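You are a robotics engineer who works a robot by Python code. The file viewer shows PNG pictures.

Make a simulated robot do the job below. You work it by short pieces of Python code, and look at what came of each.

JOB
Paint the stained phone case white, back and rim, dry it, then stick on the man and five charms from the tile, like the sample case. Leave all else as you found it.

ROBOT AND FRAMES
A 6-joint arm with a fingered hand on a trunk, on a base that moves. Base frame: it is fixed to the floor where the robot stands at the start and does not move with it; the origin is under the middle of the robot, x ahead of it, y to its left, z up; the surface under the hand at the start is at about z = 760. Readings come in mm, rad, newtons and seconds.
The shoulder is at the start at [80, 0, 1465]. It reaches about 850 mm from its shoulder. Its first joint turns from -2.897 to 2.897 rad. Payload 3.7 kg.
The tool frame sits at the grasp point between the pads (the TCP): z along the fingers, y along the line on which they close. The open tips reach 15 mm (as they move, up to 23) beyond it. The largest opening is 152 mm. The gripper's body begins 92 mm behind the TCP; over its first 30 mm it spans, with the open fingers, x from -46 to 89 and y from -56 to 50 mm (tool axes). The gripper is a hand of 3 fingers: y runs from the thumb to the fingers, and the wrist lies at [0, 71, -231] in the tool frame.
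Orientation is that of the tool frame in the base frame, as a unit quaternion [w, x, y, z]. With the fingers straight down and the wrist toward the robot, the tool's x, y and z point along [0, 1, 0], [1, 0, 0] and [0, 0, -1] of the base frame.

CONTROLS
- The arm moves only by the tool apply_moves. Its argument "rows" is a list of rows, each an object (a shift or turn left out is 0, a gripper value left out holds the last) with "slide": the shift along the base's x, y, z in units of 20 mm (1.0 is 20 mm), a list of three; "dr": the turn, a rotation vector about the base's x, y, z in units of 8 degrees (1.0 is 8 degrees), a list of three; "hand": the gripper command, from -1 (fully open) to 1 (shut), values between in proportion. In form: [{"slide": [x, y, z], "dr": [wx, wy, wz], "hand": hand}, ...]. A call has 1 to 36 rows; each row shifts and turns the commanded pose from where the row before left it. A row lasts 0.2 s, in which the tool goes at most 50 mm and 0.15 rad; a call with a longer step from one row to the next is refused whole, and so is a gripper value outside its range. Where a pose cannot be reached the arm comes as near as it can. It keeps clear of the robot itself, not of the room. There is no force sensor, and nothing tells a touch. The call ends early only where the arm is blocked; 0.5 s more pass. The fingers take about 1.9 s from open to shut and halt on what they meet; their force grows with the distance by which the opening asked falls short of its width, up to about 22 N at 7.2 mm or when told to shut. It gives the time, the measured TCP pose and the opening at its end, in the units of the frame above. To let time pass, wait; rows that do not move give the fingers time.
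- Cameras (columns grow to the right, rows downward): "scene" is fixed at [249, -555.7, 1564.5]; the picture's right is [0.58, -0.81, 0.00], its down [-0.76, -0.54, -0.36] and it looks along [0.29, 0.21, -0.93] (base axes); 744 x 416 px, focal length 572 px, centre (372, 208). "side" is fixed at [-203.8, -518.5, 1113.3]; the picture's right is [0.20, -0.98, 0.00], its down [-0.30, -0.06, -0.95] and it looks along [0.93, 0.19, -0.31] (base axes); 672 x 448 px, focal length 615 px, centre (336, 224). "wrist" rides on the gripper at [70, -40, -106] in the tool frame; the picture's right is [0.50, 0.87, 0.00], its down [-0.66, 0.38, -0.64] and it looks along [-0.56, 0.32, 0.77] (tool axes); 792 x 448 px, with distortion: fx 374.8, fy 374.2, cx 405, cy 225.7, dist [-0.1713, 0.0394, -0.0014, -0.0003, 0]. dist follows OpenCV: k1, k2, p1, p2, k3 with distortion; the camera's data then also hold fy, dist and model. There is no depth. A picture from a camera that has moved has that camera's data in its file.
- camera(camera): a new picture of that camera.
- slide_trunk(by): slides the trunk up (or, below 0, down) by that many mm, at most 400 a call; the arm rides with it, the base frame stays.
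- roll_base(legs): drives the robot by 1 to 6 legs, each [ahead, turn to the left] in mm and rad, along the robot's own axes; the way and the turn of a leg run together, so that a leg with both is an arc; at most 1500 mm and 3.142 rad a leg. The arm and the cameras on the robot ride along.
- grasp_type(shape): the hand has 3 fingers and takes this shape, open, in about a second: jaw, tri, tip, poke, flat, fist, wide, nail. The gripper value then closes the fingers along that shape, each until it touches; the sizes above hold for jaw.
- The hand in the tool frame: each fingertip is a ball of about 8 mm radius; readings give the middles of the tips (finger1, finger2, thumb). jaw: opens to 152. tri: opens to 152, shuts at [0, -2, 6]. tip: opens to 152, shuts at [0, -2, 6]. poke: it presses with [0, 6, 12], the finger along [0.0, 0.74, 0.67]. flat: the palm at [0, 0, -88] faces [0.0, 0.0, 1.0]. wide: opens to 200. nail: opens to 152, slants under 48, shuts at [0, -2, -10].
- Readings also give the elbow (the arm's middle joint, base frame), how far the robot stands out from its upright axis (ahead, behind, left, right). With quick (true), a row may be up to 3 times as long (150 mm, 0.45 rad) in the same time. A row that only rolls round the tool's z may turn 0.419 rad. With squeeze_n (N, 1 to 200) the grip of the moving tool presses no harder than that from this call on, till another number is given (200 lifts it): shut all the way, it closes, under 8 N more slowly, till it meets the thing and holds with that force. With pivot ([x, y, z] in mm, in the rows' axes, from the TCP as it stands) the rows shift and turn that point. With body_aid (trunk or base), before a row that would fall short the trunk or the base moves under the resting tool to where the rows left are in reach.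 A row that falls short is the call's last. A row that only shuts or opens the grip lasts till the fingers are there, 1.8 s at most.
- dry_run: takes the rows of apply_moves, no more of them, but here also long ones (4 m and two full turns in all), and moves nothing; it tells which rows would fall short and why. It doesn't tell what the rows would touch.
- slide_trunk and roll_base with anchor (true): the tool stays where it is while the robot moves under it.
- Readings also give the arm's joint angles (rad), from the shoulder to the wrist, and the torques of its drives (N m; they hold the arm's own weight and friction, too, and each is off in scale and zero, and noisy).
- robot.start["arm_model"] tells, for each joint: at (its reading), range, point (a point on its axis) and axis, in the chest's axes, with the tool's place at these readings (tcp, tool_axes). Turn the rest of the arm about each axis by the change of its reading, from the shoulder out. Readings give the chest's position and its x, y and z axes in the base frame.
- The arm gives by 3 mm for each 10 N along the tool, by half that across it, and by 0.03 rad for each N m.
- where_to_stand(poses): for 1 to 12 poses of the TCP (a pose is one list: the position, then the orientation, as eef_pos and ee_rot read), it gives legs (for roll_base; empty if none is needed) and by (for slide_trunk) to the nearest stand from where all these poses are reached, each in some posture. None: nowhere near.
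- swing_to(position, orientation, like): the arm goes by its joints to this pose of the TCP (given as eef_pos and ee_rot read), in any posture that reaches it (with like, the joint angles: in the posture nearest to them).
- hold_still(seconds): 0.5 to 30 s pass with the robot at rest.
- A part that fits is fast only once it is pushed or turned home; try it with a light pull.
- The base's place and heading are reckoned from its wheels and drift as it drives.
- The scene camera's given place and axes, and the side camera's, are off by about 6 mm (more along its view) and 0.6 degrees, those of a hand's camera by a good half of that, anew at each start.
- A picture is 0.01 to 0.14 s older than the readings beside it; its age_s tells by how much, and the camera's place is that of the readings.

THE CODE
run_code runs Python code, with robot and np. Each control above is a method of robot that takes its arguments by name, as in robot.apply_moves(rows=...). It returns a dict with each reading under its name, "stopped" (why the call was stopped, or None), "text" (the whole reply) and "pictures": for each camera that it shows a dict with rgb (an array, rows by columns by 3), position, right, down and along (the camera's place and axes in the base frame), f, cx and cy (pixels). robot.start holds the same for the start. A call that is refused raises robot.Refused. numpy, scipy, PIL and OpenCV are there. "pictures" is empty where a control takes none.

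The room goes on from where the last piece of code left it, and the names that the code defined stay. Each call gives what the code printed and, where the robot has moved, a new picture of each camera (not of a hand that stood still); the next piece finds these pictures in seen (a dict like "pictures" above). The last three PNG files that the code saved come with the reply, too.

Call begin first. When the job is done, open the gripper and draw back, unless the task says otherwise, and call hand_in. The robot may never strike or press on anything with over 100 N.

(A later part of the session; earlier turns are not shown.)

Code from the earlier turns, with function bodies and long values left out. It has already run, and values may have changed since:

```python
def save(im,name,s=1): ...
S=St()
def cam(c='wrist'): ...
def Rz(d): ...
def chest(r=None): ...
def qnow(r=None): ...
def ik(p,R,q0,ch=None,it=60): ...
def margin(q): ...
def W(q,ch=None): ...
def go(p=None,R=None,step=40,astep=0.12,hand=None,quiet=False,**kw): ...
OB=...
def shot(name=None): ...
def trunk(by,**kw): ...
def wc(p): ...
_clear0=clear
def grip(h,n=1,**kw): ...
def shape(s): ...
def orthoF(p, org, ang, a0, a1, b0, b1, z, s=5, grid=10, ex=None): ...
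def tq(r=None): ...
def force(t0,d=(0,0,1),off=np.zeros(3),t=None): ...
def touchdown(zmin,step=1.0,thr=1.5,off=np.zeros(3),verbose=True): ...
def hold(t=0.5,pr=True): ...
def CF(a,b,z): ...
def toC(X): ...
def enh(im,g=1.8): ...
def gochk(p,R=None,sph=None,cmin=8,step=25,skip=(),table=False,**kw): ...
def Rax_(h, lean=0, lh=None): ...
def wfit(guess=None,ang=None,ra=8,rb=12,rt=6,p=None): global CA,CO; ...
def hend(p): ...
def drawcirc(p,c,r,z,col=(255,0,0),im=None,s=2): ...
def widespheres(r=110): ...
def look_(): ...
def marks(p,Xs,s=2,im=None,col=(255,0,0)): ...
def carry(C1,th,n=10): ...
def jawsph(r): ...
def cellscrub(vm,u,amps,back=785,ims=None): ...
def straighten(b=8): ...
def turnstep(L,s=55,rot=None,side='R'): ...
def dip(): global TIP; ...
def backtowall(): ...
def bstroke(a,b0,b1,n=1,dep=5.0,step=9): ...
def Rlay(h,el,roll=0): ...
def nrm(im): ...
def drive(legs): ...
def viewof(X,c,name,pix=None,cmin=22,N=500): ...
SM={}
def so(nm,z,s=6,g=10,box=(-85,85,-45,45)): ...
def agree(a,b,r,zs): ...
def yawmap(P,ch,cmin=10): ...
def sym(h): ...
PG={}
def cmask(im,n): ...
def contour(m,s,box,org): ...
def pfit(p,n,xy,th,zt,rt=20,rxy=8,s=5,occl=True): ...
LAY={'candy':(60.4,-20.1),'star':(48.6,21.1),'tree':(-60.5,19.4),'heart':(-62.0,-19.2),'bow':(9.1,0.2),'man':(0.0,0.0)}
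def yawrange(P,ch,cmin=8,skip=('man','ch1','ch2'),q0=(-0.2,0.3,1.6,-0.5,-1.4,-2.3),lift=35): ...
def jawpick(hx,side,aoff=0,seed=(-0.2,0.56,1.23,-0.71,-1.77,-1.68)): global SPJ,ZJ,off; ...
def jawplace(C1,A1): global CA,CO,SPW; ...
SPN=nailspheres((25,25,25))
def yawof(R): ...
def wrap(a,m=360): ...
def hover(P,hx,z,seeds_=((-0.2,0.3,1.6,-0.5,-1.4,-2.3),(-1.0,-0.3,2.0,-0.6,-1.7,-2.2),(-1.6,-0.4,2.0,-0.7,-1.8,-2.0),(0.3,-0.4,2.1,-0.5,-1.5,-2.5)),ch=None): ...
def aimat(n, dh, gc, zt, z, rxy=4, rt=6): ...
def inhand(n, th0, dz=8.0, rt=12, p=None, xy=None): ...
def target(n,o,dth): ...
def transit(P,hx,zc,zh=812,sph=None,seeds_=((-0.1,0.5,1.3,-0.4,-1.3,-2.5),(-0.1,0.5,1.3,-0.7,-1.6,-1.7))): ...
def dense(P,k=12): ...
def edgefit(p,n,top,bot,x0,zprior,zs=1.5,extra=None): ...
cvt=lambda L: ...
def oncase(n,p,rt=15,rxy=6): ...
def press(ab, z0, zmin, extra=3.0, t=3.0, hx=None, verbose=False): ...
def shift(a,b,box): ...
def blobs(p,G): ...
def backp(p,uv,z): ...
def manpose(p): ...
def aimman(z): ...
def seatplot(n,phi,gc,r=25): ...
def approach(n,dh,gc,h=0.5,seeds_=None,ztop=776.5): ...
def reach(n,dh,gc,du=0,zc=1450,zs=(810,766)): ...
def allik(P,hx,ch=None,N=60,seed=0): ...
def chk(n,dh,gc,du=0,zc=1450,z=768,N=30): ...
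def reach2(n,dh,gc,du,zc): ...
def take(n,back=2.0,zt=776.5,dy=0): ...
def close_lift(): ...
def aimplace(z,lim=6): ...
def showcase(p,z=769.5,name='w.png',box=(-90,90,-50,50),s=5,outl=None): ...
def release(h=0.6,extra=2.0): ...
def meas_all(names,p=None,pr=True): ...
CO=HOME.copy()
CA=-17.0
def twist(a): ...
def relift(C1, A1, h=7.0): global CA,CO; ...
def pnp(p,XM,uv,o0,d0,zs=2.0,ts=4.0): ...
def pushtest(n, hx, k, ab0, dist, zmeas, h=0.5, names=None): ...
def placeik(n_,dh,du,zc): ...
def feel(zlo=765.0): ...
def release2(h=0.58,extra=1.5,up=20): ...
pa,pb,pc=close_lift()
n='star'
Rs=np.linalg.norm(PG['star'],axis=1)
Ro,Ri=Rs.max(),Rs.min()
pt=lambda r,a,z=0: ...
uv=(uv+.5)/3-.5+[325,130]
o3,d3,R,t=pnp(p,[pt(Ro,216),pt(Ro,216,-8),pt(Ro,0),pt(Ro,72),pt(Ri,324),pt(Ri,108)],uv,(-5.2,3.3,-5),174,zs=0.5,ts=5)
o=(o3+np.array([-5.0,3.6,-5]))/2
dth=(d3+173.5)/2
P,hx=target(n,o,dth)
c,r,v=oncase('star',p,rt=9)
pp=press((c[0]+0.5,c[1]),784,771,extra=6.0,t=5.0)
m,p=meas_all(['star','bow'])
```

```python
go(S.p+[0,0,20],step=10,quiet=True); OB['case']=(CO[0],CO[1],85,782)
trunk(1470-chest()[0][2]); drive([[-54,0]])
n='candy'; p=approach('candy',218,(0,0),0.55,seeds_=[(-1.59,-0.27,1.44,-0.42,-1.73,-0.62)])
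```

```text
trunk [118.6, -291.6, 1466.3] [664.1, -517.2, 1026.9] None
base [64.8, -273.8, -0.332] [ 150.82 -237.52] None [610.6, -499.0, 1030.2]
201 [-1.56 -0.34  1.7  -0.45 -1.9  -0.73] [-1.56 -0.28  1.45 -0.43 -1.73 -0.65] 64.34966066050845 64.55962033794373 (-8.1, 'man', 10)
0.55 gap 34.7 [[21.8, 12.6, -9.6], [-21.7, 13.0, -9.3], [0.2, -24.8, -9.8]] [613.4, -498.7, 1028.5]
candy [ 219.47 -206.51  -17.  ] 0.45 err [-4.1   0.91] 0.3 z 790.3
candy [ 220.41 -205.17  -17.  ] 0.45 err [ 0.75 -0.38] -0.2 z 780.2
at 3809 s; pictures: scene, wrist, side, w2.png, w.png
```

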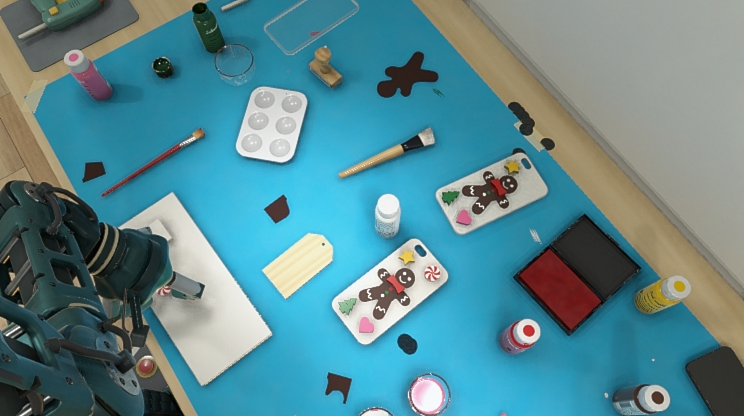

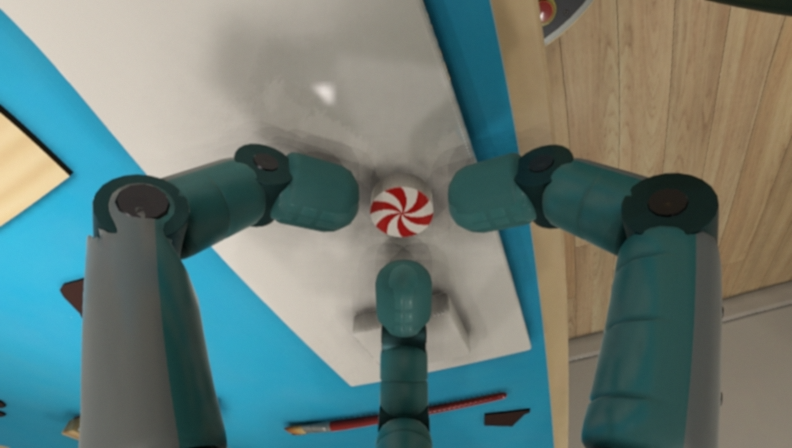

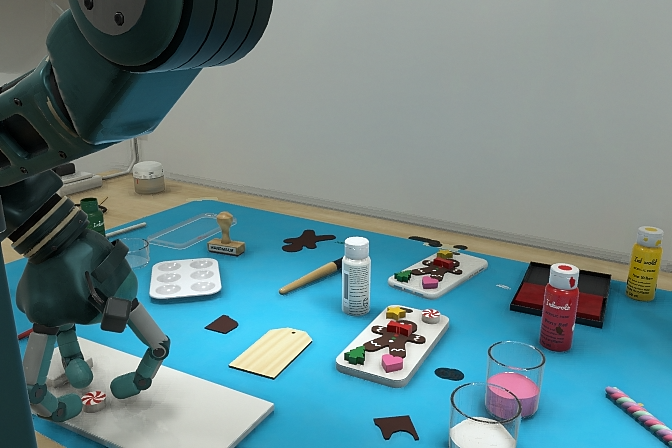

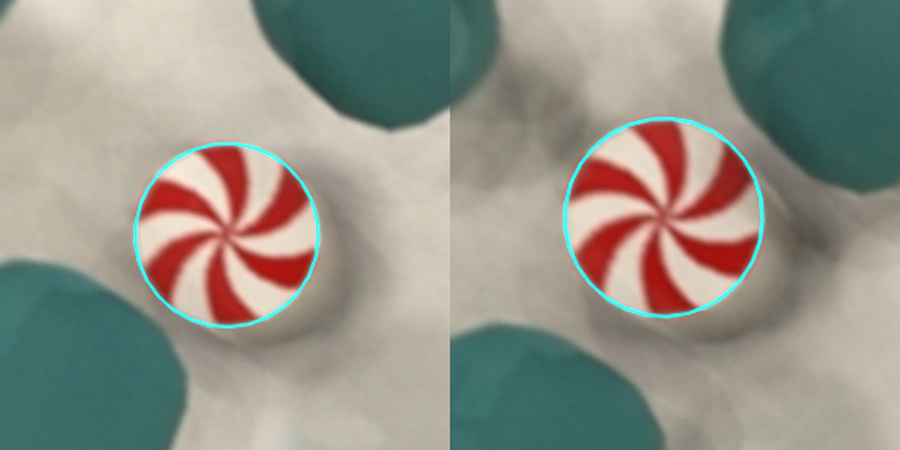

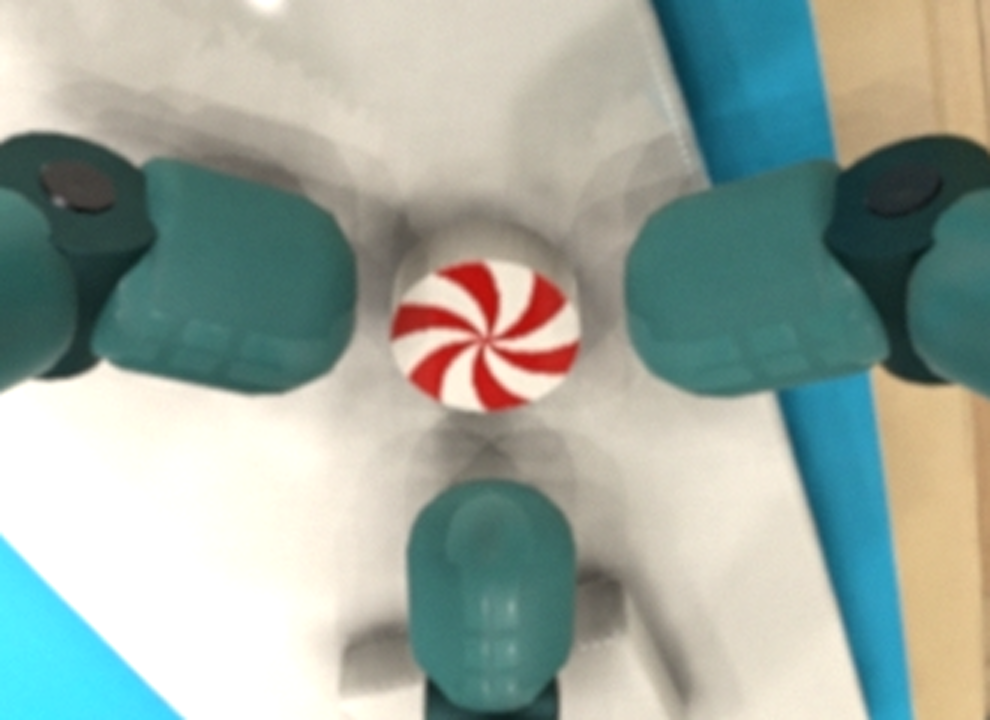

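```python
go(S.p+[0,0,4],quiet=True); grip(0.6); hold(0.5,False); v=aimat('candy',218,(0,0),776.5,S.p[2]-4); hold(0.5,False)
z=feel(); go(S.p+[0,0,3.0],quiet=True)
pa,pb,pc=close_lift(); print(pa['Tp'],W(qnow())[0])
print(inhand('candy',142,dz=7.5,p=pa)[:3]); print(inhand('candy',142,dz=7,p=pc)[:3])
```

```text
0.6 gap 29.9 [[19.8, 12.5, -9.8], [-20.2, 11.1, -10.6], [0.4, -24.0, -8.6]] [218.6, -206.0, 781.8]
candy [ 220.58 -206.6   -17.  ] 0.45 err [ 0.03 -0.25] -0.2 z 780.9
[(np.float64(773.2), np.float64(771.6), 771.4, 0.1), (np.float64(772.3), np.float64(770.4), 770.8, -0.1), (np.float64(771.4), np.float64(769.3), 769.2, 0.1), (np.float64(770.5), np.float64(768.3), 768.3, 0.2), (np.float64(769.6), np.float64(767.3), 768.2, 0.1), (np.float64(768.7), np.float64(766.4), 767.1, 1.0), (np.float64(767.8), np.float64(766.4), 767.1, 0.4), (np.float64(766.9), np.float64(765.5), 765.8, 2.6)]
1.0 gap 18.7 [[14.5, 7.7, -10.3], [-14.1, 8.3, -10.1], [-0.3, -17.2, -10.2]] [218.3, -206.2, 768.3]
hold 3824.9 18.5 [[14.5, 7.7, -10.3], [-14.1, 8.3, -10.1], [-0.3, -17.2, -10.2]] [218.4, -206.0, 768.4] [0.53, 1.56, -0.02, 3.67, -0.37, -0.41, -0.08]
hold 3826.6 18.5 [[14.5, 7.7, -10.3], [-14.1, 8.3, -10.1], [-0.3, -17.2, -10.2]] [218.7, -206.2, 782.8] [0.48, 1.69, -0.07, 3.89, -0.39, -0.41, -0.06]
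[ 218.91 -205.85  768.2 ] [ 219.14 -205.32  782.83]
(array([-1.97,  1.13, -7.51]), np.float64(142.0), 0.46)
(array([-2.54,  1.09, -7.02]), np.float64(142.0), 0.43)
at 3827 s; pictures: scene, wrist, side, w.png
```

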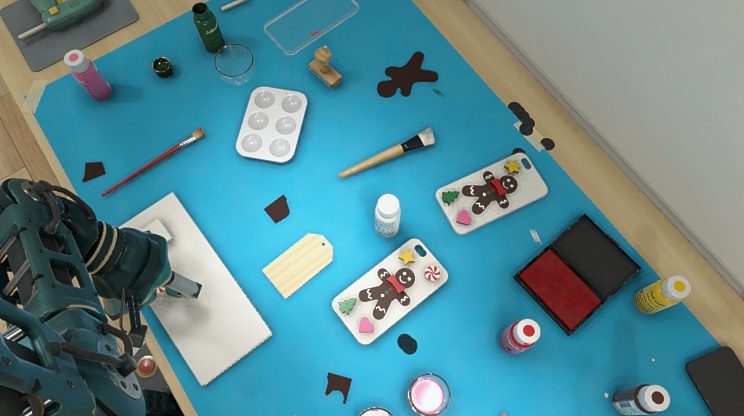

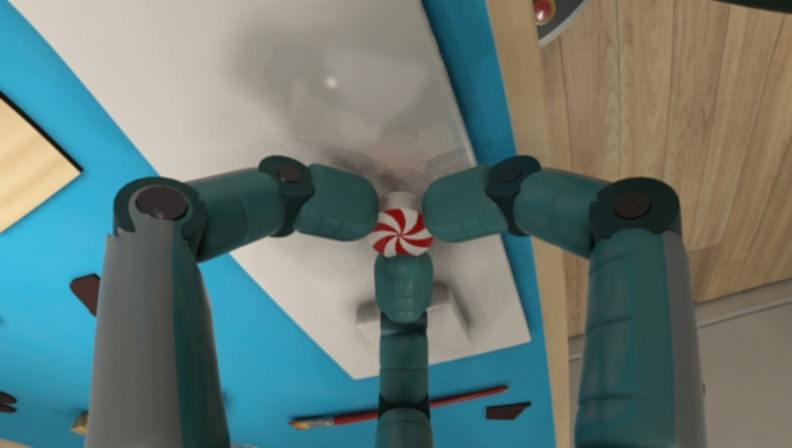

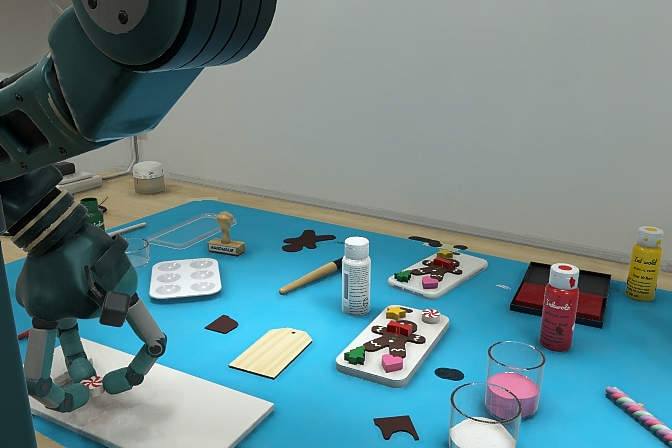

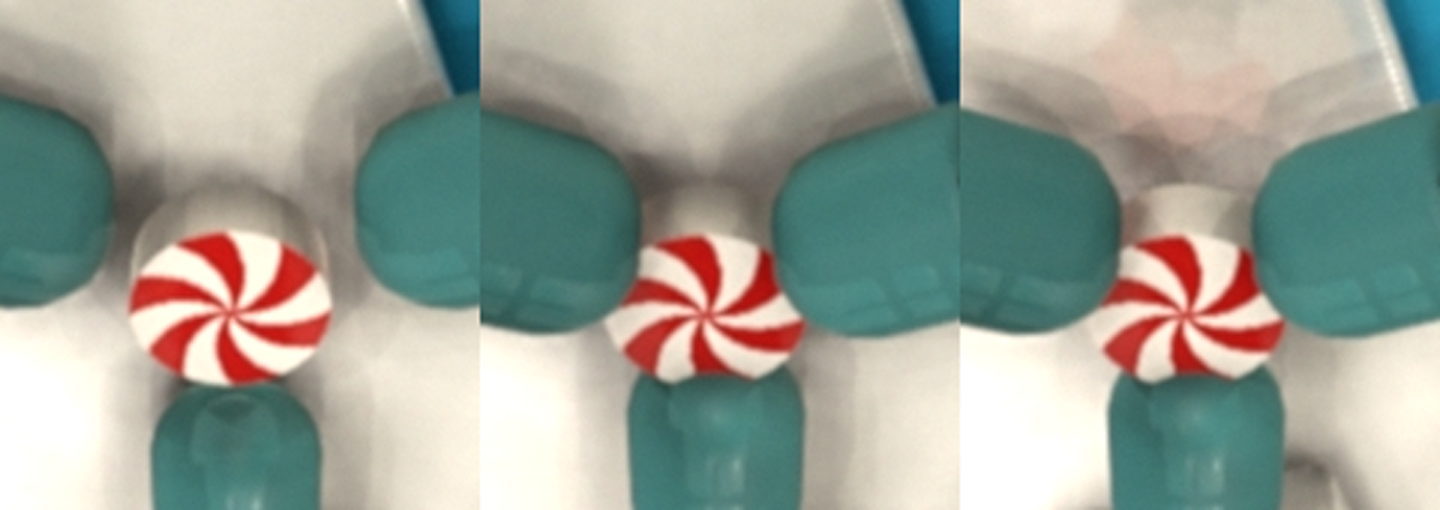

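```python
def swirl(p,xy,z,ang):
    im=orthoF(p,xy,ang,-12,12,-12,12,z,5,0).astype(float); a,b=np.meshgrid(12-np.arange(120)/5,12-np.arange(120)/5,indexing='ij'); r=np.hypot(a,b); th=np.arctan2(b,a)
    m=(r>3)&(r<6.5); red=(im[...,0]-im[...,1])/(im[...,0]+im[...,1]+1); red=red-red[m].mean()
    c=(red*np.exp(1j*6*(th-0))*m).sum(); return round(float(np.degrees(np.angle(c))/6),1),round(float(abs(c)/m.sum()),3)
n='candy'; o=np.array([-0.5,-0.2,-9.5]); dth=142.0
def hswirl(p):
    oo=inhand('candy',142,dz=9.5,p=p)[0]; X=p['Tp']+p['TR']@oo; return oo,swirl(wc(p),X[:2],X[2],yawof(p['TR'])+142)
print('before',hswirl(pa),'after',hswirl(pc))
for k,(q_,c_,a_) in SM.items():
    X=np.r_[c_[:2],0]+Rz(a_)@[*LAY['candy'],0]; x,iou,v=pfit(q_,'candy',X[:2],a_,777.5,rxy=4); print(k,swirl(q_,x[:2],777.5,a_),iou)
go(S.p+[0,0,20],step=10,quiet=True); drive([[30,0]])
P,hx=target(n,o,dth); print(P,hx)
transit(P,hx,1260,zh=803); hold(0.5)
p=shot(); wfit(p=p,ra=10,rb=10,rt=4); print(hswirl(p))
save(np.hstack([enh(q_['rgb'][130:300,325:485],1.6) for q_ in (pc,p)]),'w.png',3)
```

```text
before (array([-0.43,  0.22, -9.5 ]), (3.4, 0.175)) after (array([-0.66,  0.09, -9.5 ]), (1.4, 0.16))
sm1 (3.8, 0.101) 0.42
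sm2 (4.2, 0.104) 0.42
sm3 (3.6, 0.11) 0.41
base [94.1, -285.6, -0.331] [ 182.37 -239.09] None [249.6, -218.4, 803.4]
[ 657.11 -558.45    0.  ] 188.97771817496505
place posture [ 0.03  0.68  0.96 -0.62 -1.3  -2.03] [ 0.03  0.68  1.09 -0.6  -1.41 -2.1 ] (28.1, 'ink2', 19)
trunk [95.7, -284.1, 1260.8] [653.6, -553.4, 804.2] None
hold 3837.6 18.5 [[15.2, 8.0, -9.5], [-14.4, 8.4, -9.5], [-0.3, -17.2, -10.2]] [653.6, -553.4, 803.7] [0.51, 15.41, -0.01, 5.23, -0.56, 0.31, -0.07]
case uv [ 748.31 -283.36] -29.2
(array([-0.64,  1.03, -9.5 ]), (2.8, 0.082))
at 3838 s; pictures: scene, wrist, side, w.png
```

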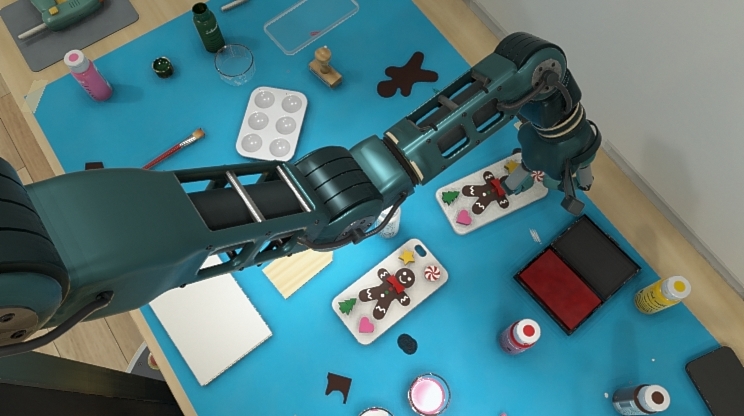

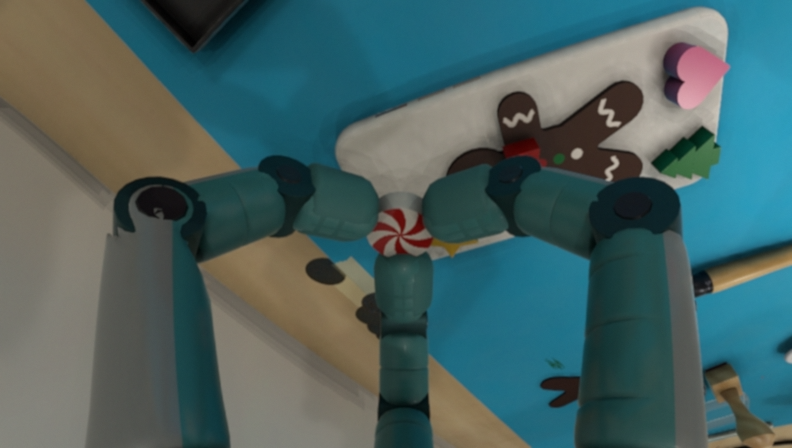

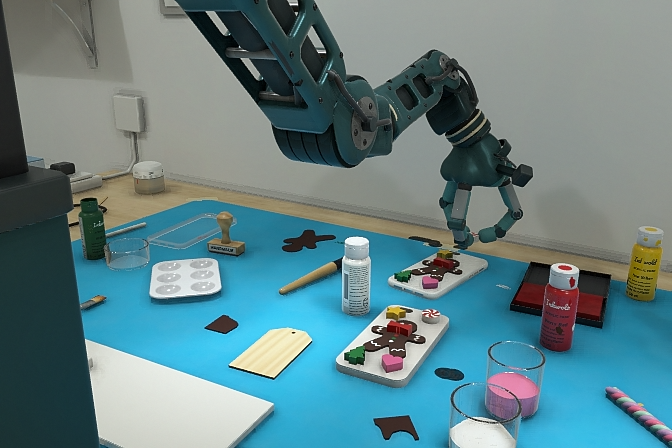

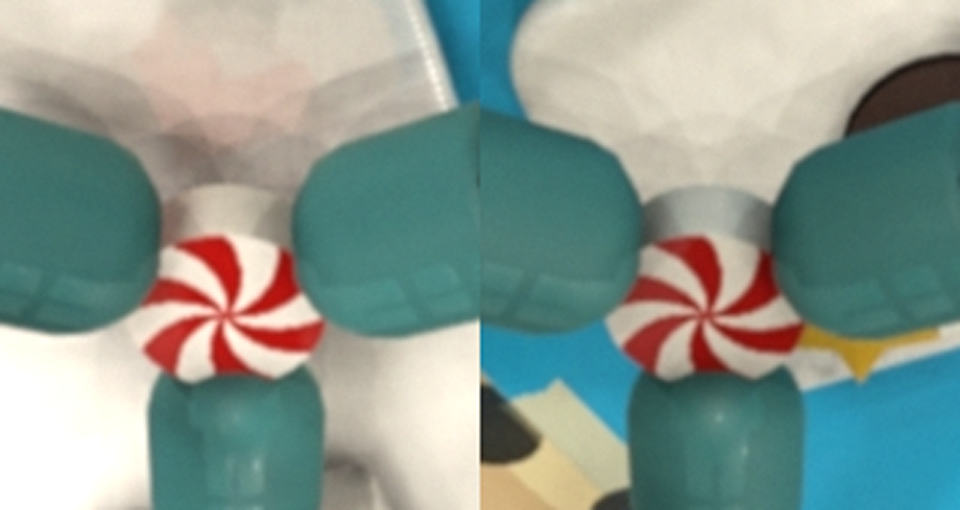

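```python
o=np.array([-0.5,0.1,-9.5]); dth=141.0
aimplace(785,lim=8); aimplace(777); aimplace(774)
print(touchdown(S.p[2]-9,0.7,1.5),S.p[2])
p=shot(); wfit(p=p,ra=4,rb=4,rt=3); P,hx=target(n,o,dth); print(Rz(CA).T@(p['Tp']-P),wrap(hx-yawof(p['TR'])))
_=showcase(p,769.5,box=(0,88,-48,45),s=10,outl='candy')
```

```text
case uv [ 748.29 -283.36] -29.2
err [ 3.75 -5.83] 0.9 z 801.5
case uv [ 749.   -281.91] -29.2
err [ 0.18 -0.18] -0.1 z 785.6
case uv [ 749.94 -281.54] -29.2
err [-0.75  0.77] -0.1 z 777.6
z 774.9 meas 773.8 fk 773.6 F -0.26 [ 0.49 15.9   5.26 -0.57  0.29 -0.07]
z 774.2 meas 772.8 fk 773.4 F 0.11 [ 0.49 15.45  5.15 -0.58  0.37 -0.03]
z 773.5 meas 772.5 fk 771.9 F 0.17 [ 0.94 16.03  4.92 -0.54  0.36 -0.11]
z 772.8 meas 771.0 fk 771.1 F -0.41 [ 0.49 15.94  5.45 -0.57  0.26 -0.07]
z 772.1 meas 770.9 fk 770.5 F 0.25 [ 0.07 15.89  4.9  -0.63  0.23 -0.05]
z 771.4 meas 769.3 fk 769.6 F -0.15 [ 0.51 15.89  5.35 -0.55  0.26 -0.06]
z 770.7 meas 768.6 fk 768.6 F 0.26 [ 0.46 15.53  5.26 -0.57  0.24 -0.07]
z 770.0 meas 768.6 fk 768.6 F -0.18 [ 0.48 15.95  5.22 -0.57  0.27 -0.06]
z 769.3 meas 768.2 fk 768.2 F 1.29 [ 0.31 15.04  5.17 -0.38  0.23 -0.06]
z 768.6 meas 767.9 fk 767.9 F 2.14 [ 0.9  14.3   4.38 -0.67  0.03 -0.16]
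True 768.5545751599996
case uv [ 748.49 -281.9 ] -29.1
[ -0.42  -0.79 767.69] 0.4468420112593776
at 3849 s; pictures: scene, wrist, side, w.png
```

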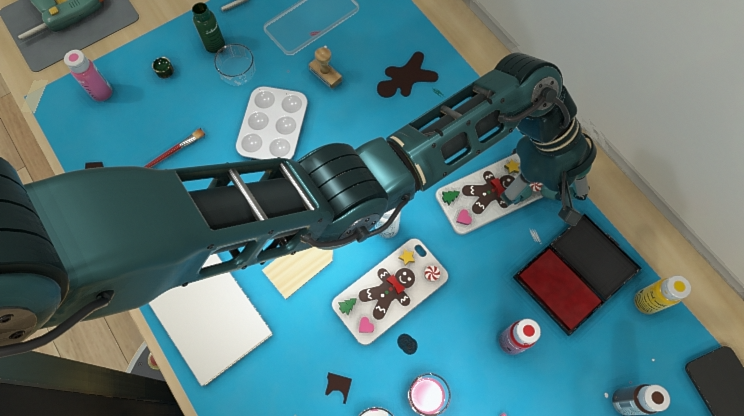

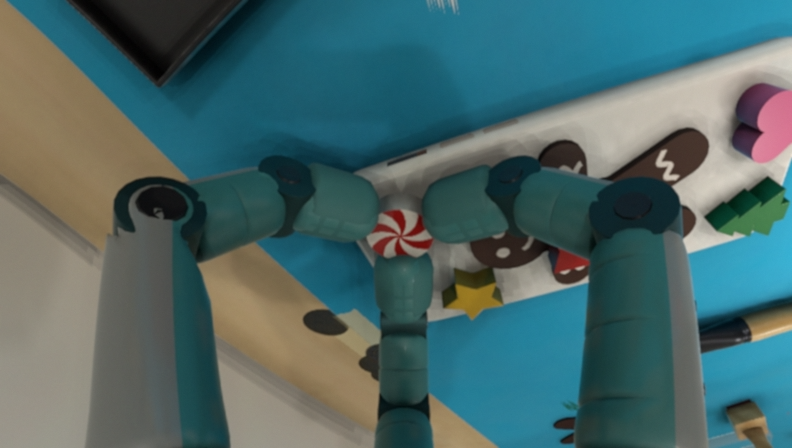

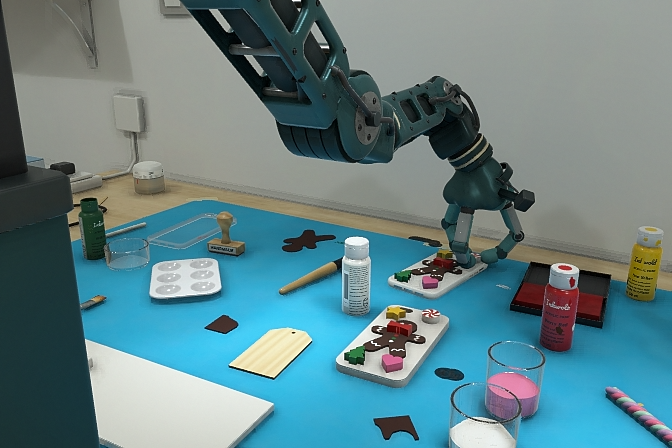

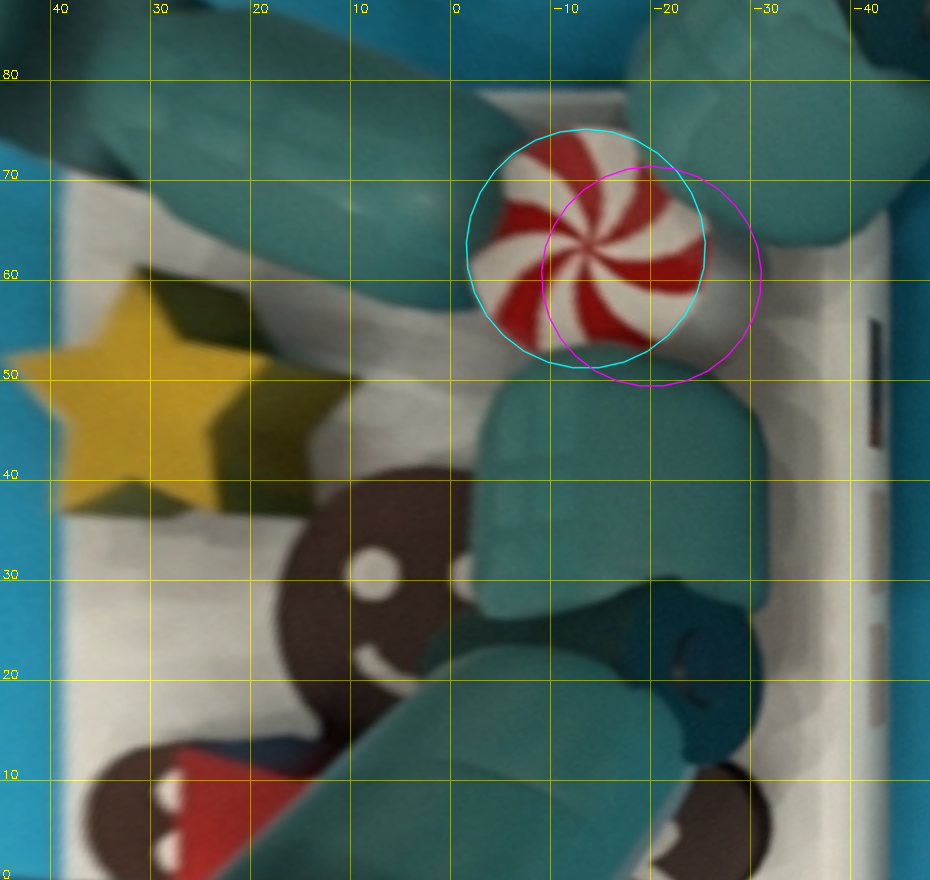

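```python
p=release2(0.62,extra=0.8,up=22); grip(0.5); hold(0.5,False); p=shot(); wfit(p=p,ra=4,rb=4,rt=3); c,r,v=oncase('candy',p,rt=9)
assert np.linalg.norm(c-LAY['candy'])<3
grip(1.0); hold(0.5,False)
pp=press((c[0],c[1]),784,770,extra=6.0,t=5.0)
grip(0.5); hold(0.5,False); m,p=meas_all(['candy','star'])
_=showcase(p,769.5,box=(0,88,-48,45),s=10,outl='candy'); save(enh(pp['rgb'][100:330,270:540],1.7),'w2.png',3)
```

```text
0.62 gap 27.1 [[18.0, 11.2, -10.1], [-18.3, 10.6, -9.6], [-0.4, -21.4, -9.6]] [656.8, -559.6, 768.3]
case uv [ 748.4  -281.55] -29.4
0.5 gap 37.1 [[23.0, 12.6, -9.9], [-23.6, 13.6, -8.8], [-0.5, -26.9, -9.6]] [655.9, -557.3, 788.4]
case uv [ 748.33 -281.58] -29.3
candy at [ 60.6 -20.7] want (60.4, -20.1) rot 0.0 0.43
1.0 gap 0.0 [[6.9, 3.6, -8.8], [-7.5, 4.1, -9.0], [-0.3, -7.9, -8.9]] [655.8, -557.3, 788.4]
err [ 0.81 -1.34]
touch at 778.3 cmd 770.8 F 10.7
0.5 gap 37.4 [[23.7, 15.1, -9.7], [-23.3, 14.0, -8.8], [0.4, -27.4, -10.3]] [658.3, -560.5, 790.6]
case uv [ 749.51 -279.1 ] -29.9
candy at [ 60.8 -20.8] want (60.4, -20.1) rot 0.0 0.44
star at [46.6 22. ] want (48.6, 21.1) rot -1.5 0.78
at 3876 s; pictures: scene, wrist, side, w.png, w2.png
```

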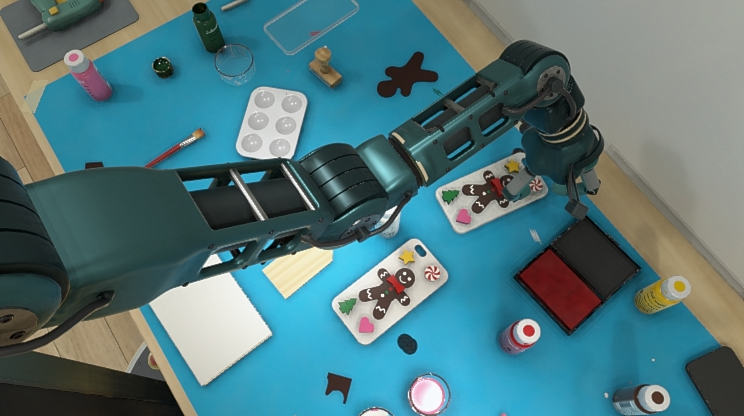

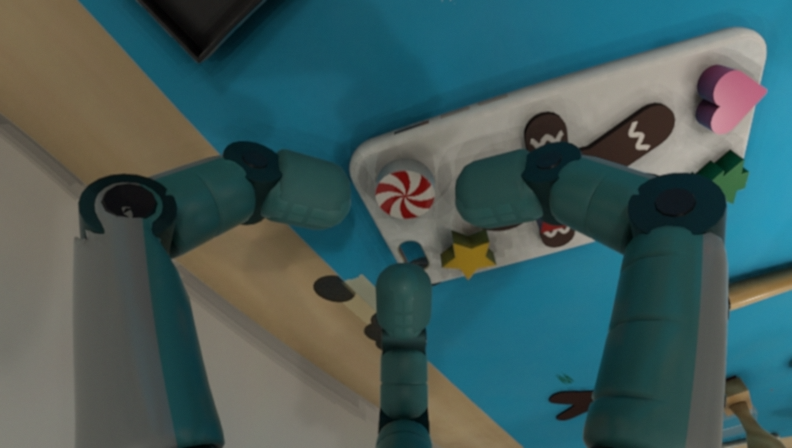

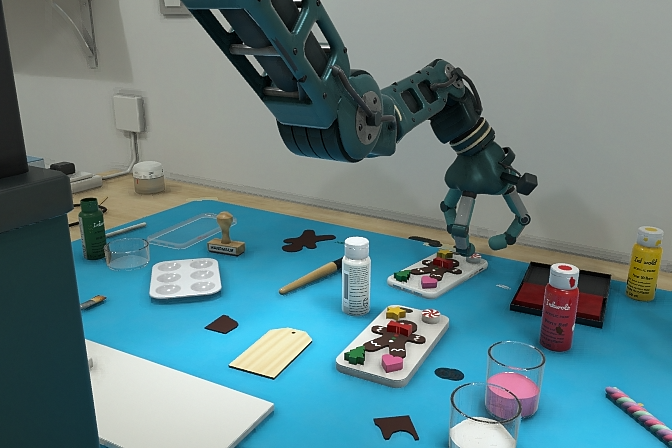

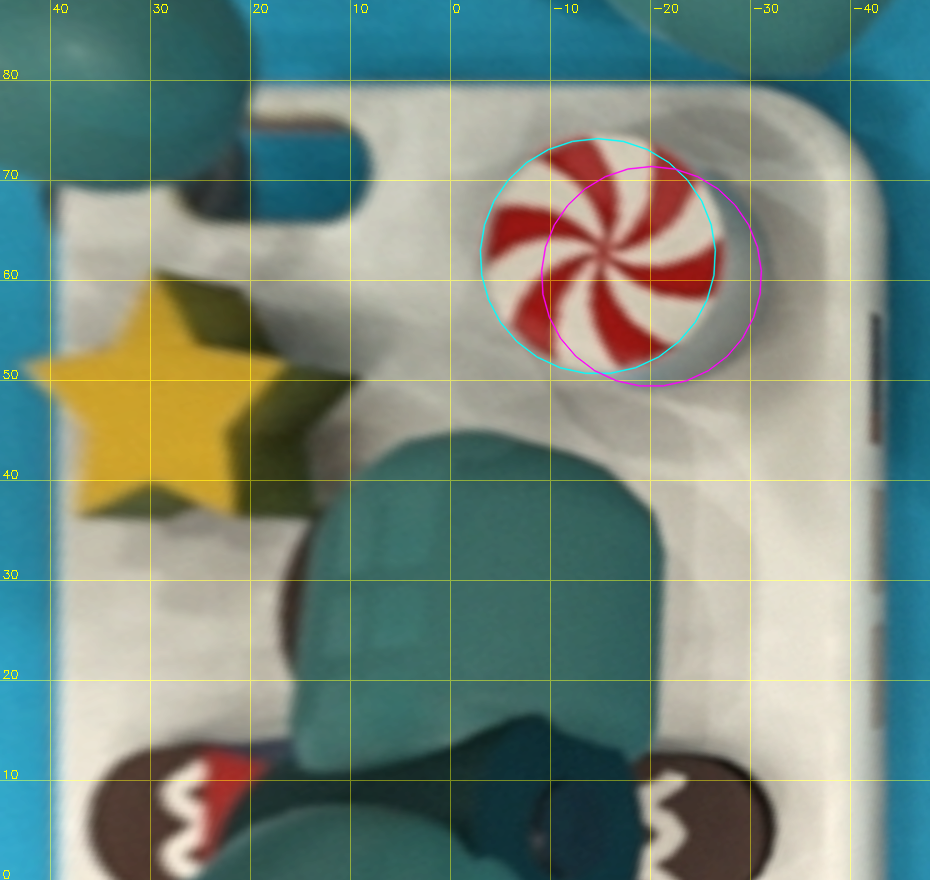

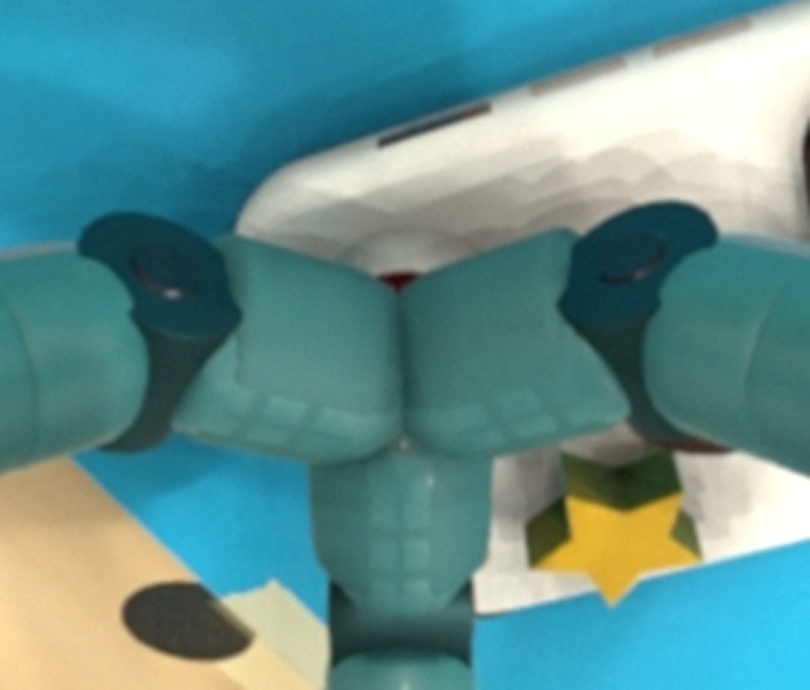

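```python
go(S.p+[0,0,70],step=15,quiet=True); OB['case']=(CO[0],CO[1],85,782)
r=shape('poke'); hold(0.7); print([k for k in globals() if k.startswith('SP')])
sd=cam('side'); save(sd['rgb'][90:260,400:580],'w2.png',5)
```

```text
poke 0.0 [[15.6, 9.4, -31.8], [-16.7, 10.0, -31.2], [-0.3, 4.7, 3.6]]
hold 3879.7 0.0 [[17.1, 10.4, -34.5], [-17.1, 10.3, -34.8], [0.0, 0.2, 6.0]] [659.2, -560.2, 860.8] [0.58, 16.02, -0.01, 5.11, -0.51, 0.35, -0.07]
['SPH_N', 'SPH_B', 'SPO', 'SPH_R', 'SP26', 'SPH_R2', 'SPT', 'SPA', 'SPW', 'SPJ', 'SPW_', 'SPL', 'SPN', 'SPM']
at 3880 s; pictures: scene, wrist, side, w2.png
```

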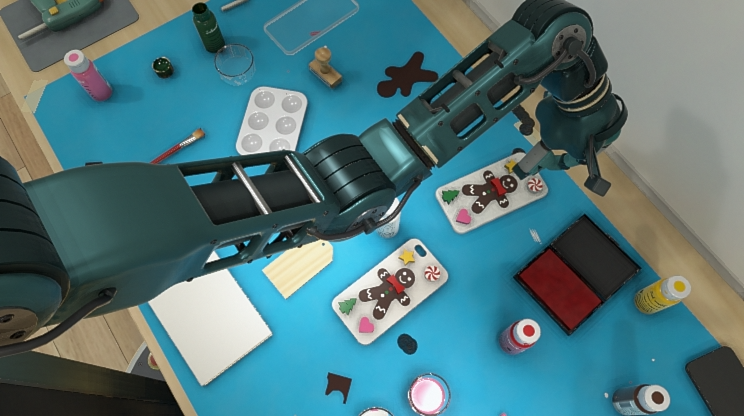

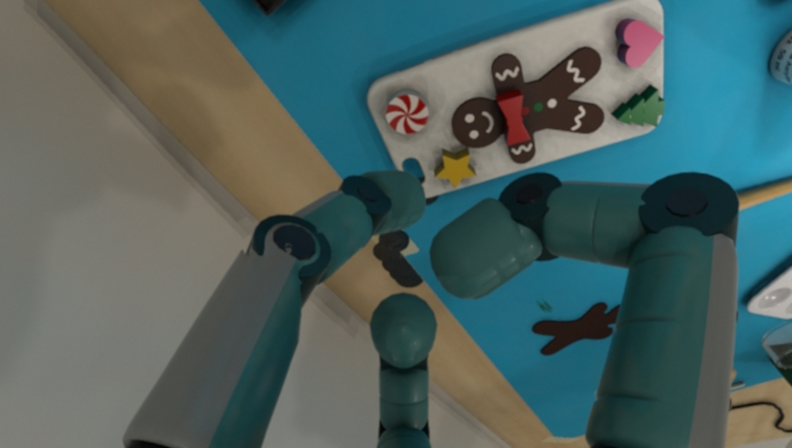

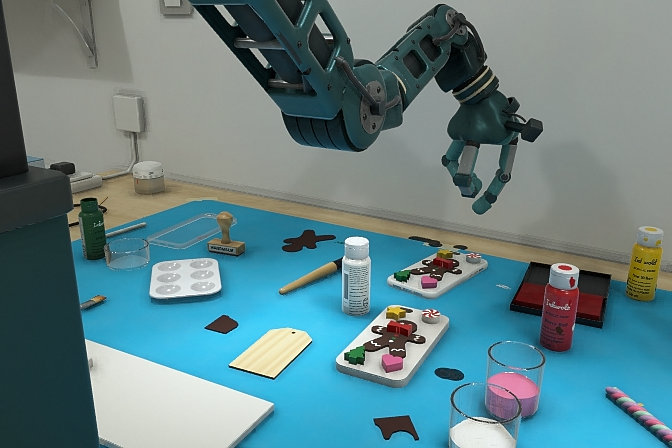

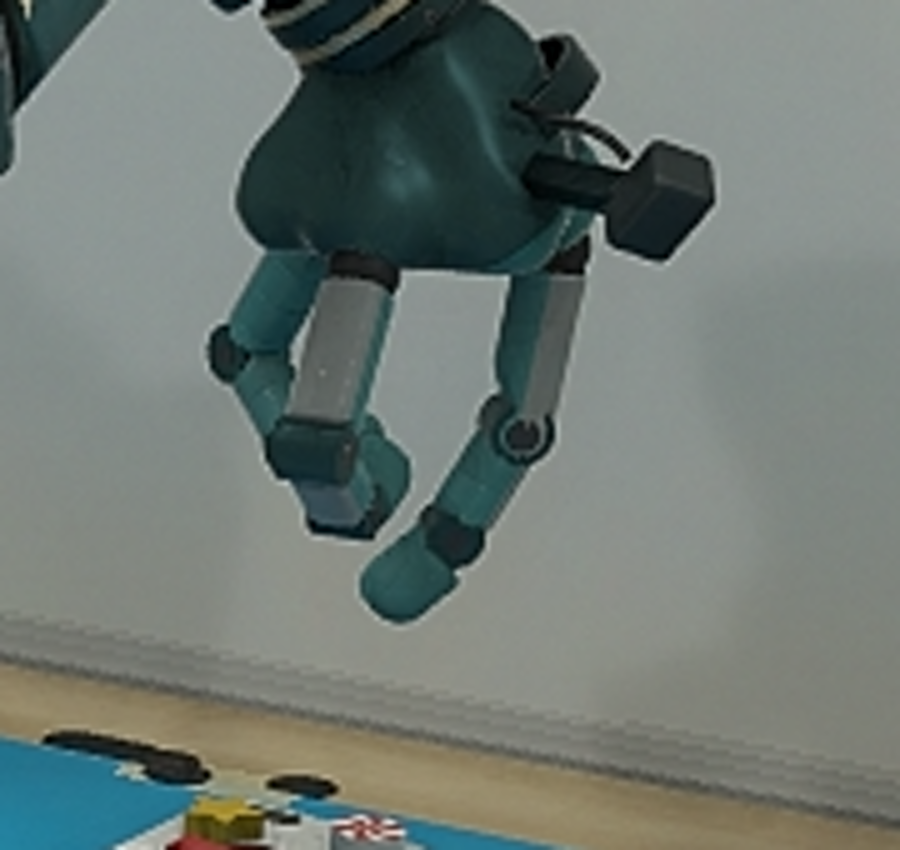

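```python
L=[[0,0,6,9],[0,-8,-1,9],[0,-16,-9,10],[0,-27,-24,9],[0,-38,-39,11],[0,-38,-62,11],[0,-38,-88,11]]
for sx in (1,-1):
    for r_,z_,s_ in ((20,-34,9),(38,-26,10),(55,-36,9),(70,-46,11),(55,-66,11),(38,-88,11)): L.append([sx*0.866*r_,0.5*r_,z_,s_])
SPK=np.vstack([np.array(L,float),SPN[-6:]])
def pokepush(n,ab0,ang,dist,dh,zm=785.8,names=None,zup=812):
    hx=(CA+dh)%360; X=CF(*ab0,0)
    gochk(np.r_[S.p[:2],max(S.p[2],zup)],sph=SPK,skip=('case',),step=15,cmin=4)
    gochk(np.r_[X[:2],zup],Rax_(hx),sph=SPK,skip=('case',),step=20,cmin=4); hold(0.5,False)
    p0=shot(); wfit(p=p0,ra=5,rb=5,rt=4); C0,A0=CO.copy(),CA; b0={k:oncase(k,p0,rt=6)[:2] for k in (names or [n])}; Ph=(S.p.copy(),S.R.copy())
    e=(CF(*ab0,0)-p0['Tp'])[:2]; dz=S.p[2]-(p0['Tp'][2]+W(qnow())[0][2])/2
    gochk(np.r_[S.p[:2]+e,zm+dz],sph=SPK,skip=('case',),step=5,cmin=4); hold(0.5,False); pa=shot(); T0=tq(); print('z',pa['Tp'][2].round(1),W(qnow())[0][2].round(1),toC(pa['Tp'])[:2])
    d=Rz(CA+ang)@[1,0,0]; P0=S.p.copy()
    go(P0+d*dist,step=1.3,quiet=True); hold(0.5,False); pb=shot(); print('Fz',round(force(T0),1))
    go(P0+d*(dist-5),step=3,quiet=True); go(np.r_[S.p[:2],zup],step=6,quiet=True); go(*Ph,step=6,quiet=True); hold(0.5,False)
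    p=shot(); wfit(p=p,ra=8,rb=8,rt=8); X1=CF(*LAY[n],0); X0=C0+Rz(A0)@[*LAY[n],0]; print('case moved at the piece',np.linalg.norm(X1-X0).round(1),'turn',round(CA-A0,1))
    for k in b0: c,r,v=oncase(k,p,rt=6); print('   change on case',(c-b0[k][0]).round(1),round(r-b0[k][1],1))
    return enh(np.hstack([pa['rgb'][40:330,200:640],pb['rgb'][40:330,200:640]]),1.5)
i1=pokepush('candy',(60.7,-20.7-11.3-8-4),90,9.5,218)
save(i1,'w.png',1.5)
```

```text
case uv [ 749.24 -280.98] -30.0
candy at [ 60.4 -20.6] want (60.4, -20.1) rot 0.0 0.33
z 785.9 786.3 [ 60.04 -45.12]
Fz 0.1
case uv [ 751.   -277.16] -28.0
case moved at the piece 6.4 turn 2.0
candy at [ 60.6 -20.6] want (60.4, -20.1) rot 0.0 0.36
   change on case [ 0.1 -0. ] 0.0
at 3889 s; pictures: scene, wrist, side, w.png
```

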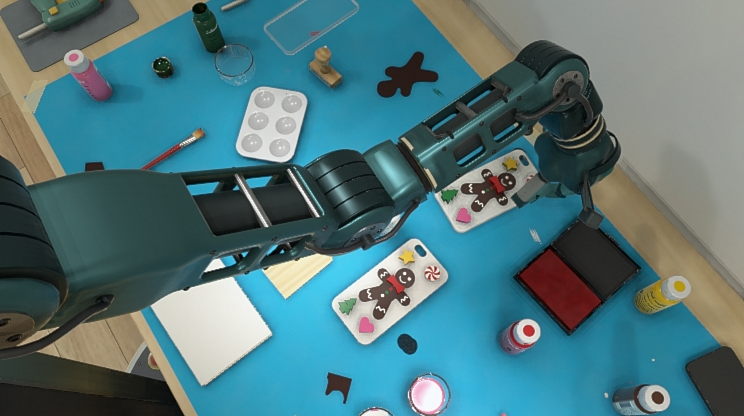

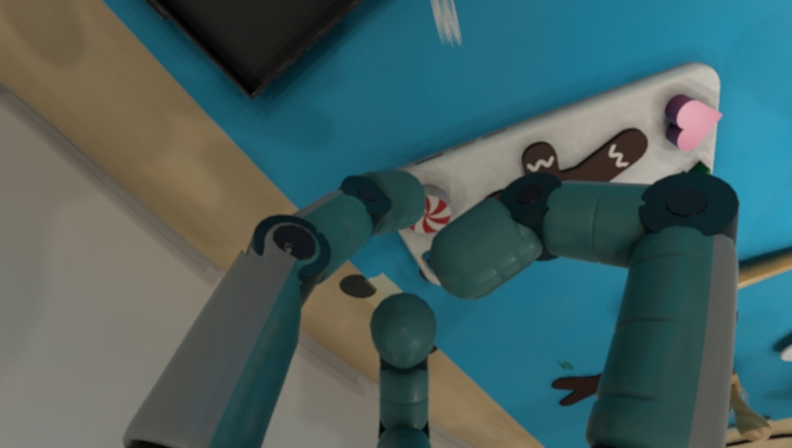

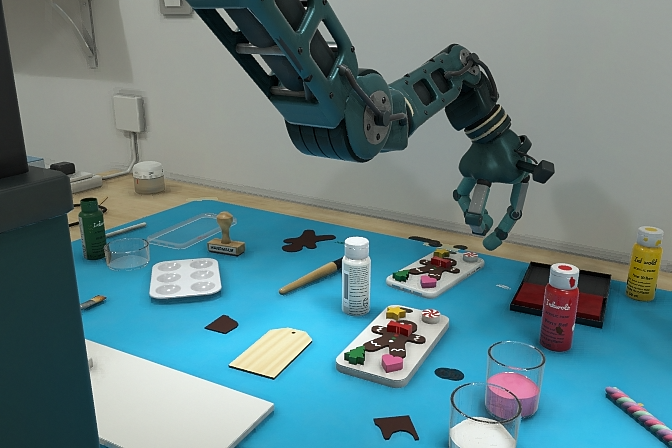

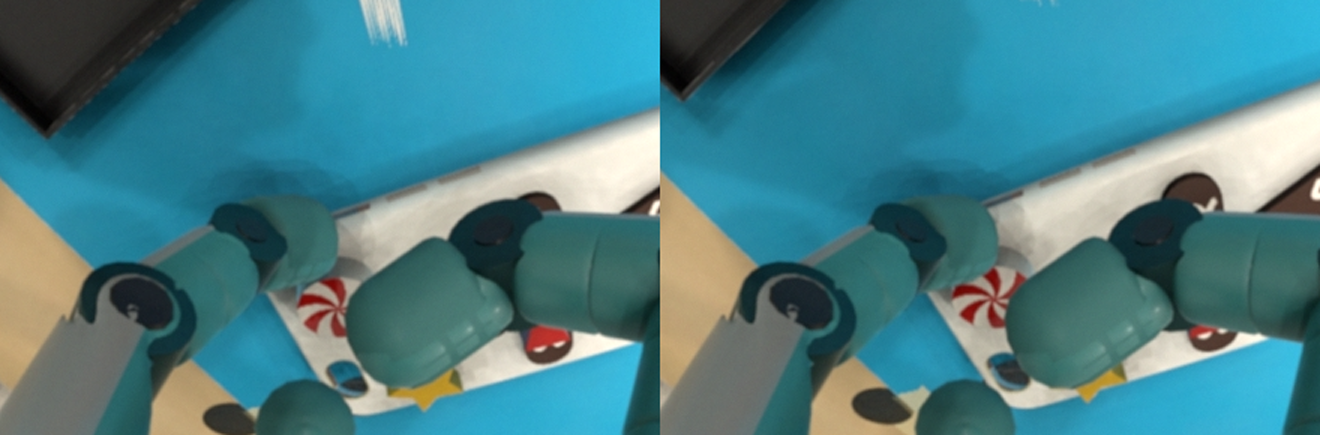

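```python
i2=pokepush('star',(64.2,8.9),144,10,234)
save(i2,'w.png',1.5)
```

```text
case uv [ 750.96 -277.63] -27.9
star at [45.5 21.2] want (48.6, 21.1) rot -0.7 0.84
z 787.2 785.8 [63.13  9.52]
Fz 1.0
case uv [ 748.97 -275.94] -26.4
case moved at the piece 3.8 turn 1.5
star at [45.3 21.2] want (48.6, 21.1) rot -0.9 0.84
   change on case [-0.2  0. ] -0.1
at 3898 s; pictures: scene, wrist, side, w.png
```

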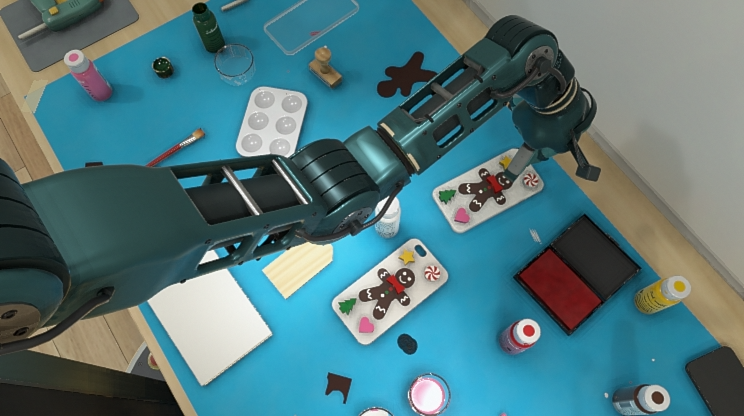

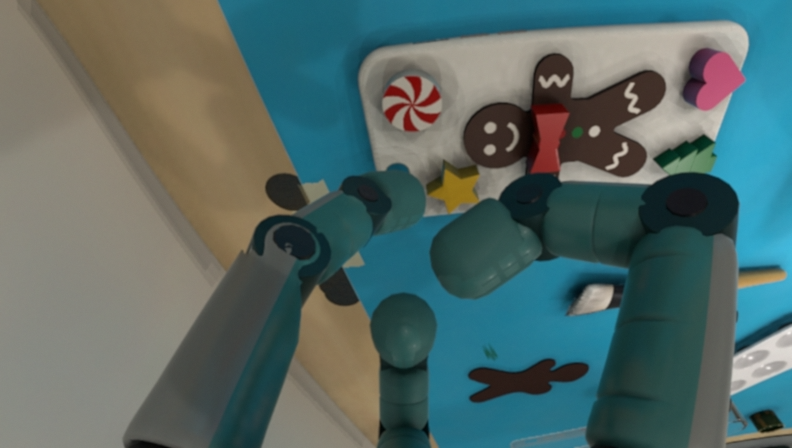

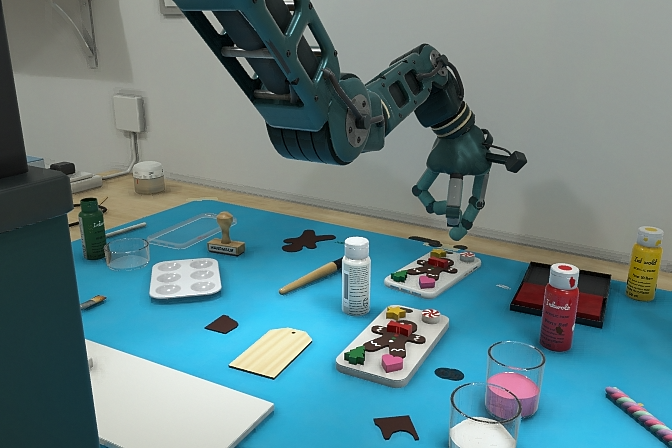

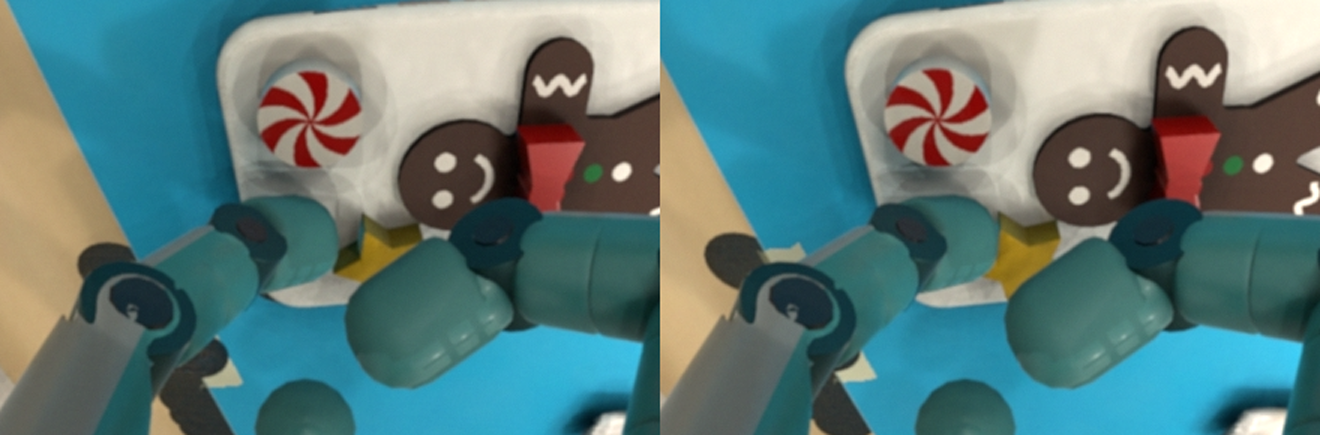

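```python
for ab in ((-51.3,38.2),(-60,-43)):
    for dh in (200,215,230,245,255):
        X=CF(*ab,786); q,e=ik(X,Rax_((CA+dh)%360),qnow()); print(ab,dh,round(e,4),round(margin(q),2),_clear0(X,Rax_((CA+dh)%360),q,None,SPK,('case',),False))
```

```text
(-51.3, 38.2) 200 0.0001 0.21 (22.2, 'white', 10)
(-51.3, 38.2) 215 0.0001 0.35 (15.0, 'white', 10)
(-51.3, 38.2) 230 0.0 0.48 (19.4, 'white', 10)
(-51.3, 38.2) 245 0.0 0.48 (32.6, 'white', 10)
(-51.3, 38.2) 255 0.0 0.3 (38.9, 'br5', 14)
(-60, -43) 200 0.0001 0.29 (29.0, 'samp3', 8)
(-60, -43) 215 0.0 0.42 (27.4, 'samp3', 8)
(-60, -43) 230 0.0 0.54 (28.5, 'samp3', 8)
(-60, -43) 245 0.0 0.28 (32.1, 'samp3', 8)
(-60, -43) 255 0.0 0.1 (35.9, 'samp3', 8)
at 3898 s; pictures: none, as the robot has not moved
```

```python
i3=pokepush('tree',(-51.3,38.2),244,10.5,248,names=['tree'])
i4=pokepush('heart',(-57.5,-19-11.8-9-4),90,9,225,names=['heart'])
save(np.vstack([i3,i4]),'w.png',1.4)
```

```text
case uv [ 747.12 -273.92] -26.3
tree at [-60.7  19.6] want (-60.5, 19.4) rot -0.1 0.88
z 785.0 785.1 [-49.39  36.37]
Fz 0.1
case uv [ 746.65 -276.53] -25.2
case moved at the piece 3.9 turn 1.1
tree at [-60.6  19.2] want (-60.5, 19.4) rot -0.5 0.88
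   change on case [ 0.1 -0.3] -0.3
case uv [ 746.89 -276.51] -25.1
heart at [-61.7 -19. ] want (-62.0, -19.2) rot 1.4 0.76
z 784.4 785.2 [-59.14 -44.58]
Fz -0.1
case uv [ 747.79 -272.81] -26.7
case moved at the piece 5.5 turn -1.6
heart at [-62.  -18.9] want (-62.0, -19.2) rot 2.7 0.82
   change on case [-0.3  0.2] 1.3
at 3917 s; pictures: scene, wrist, side, w.png
```

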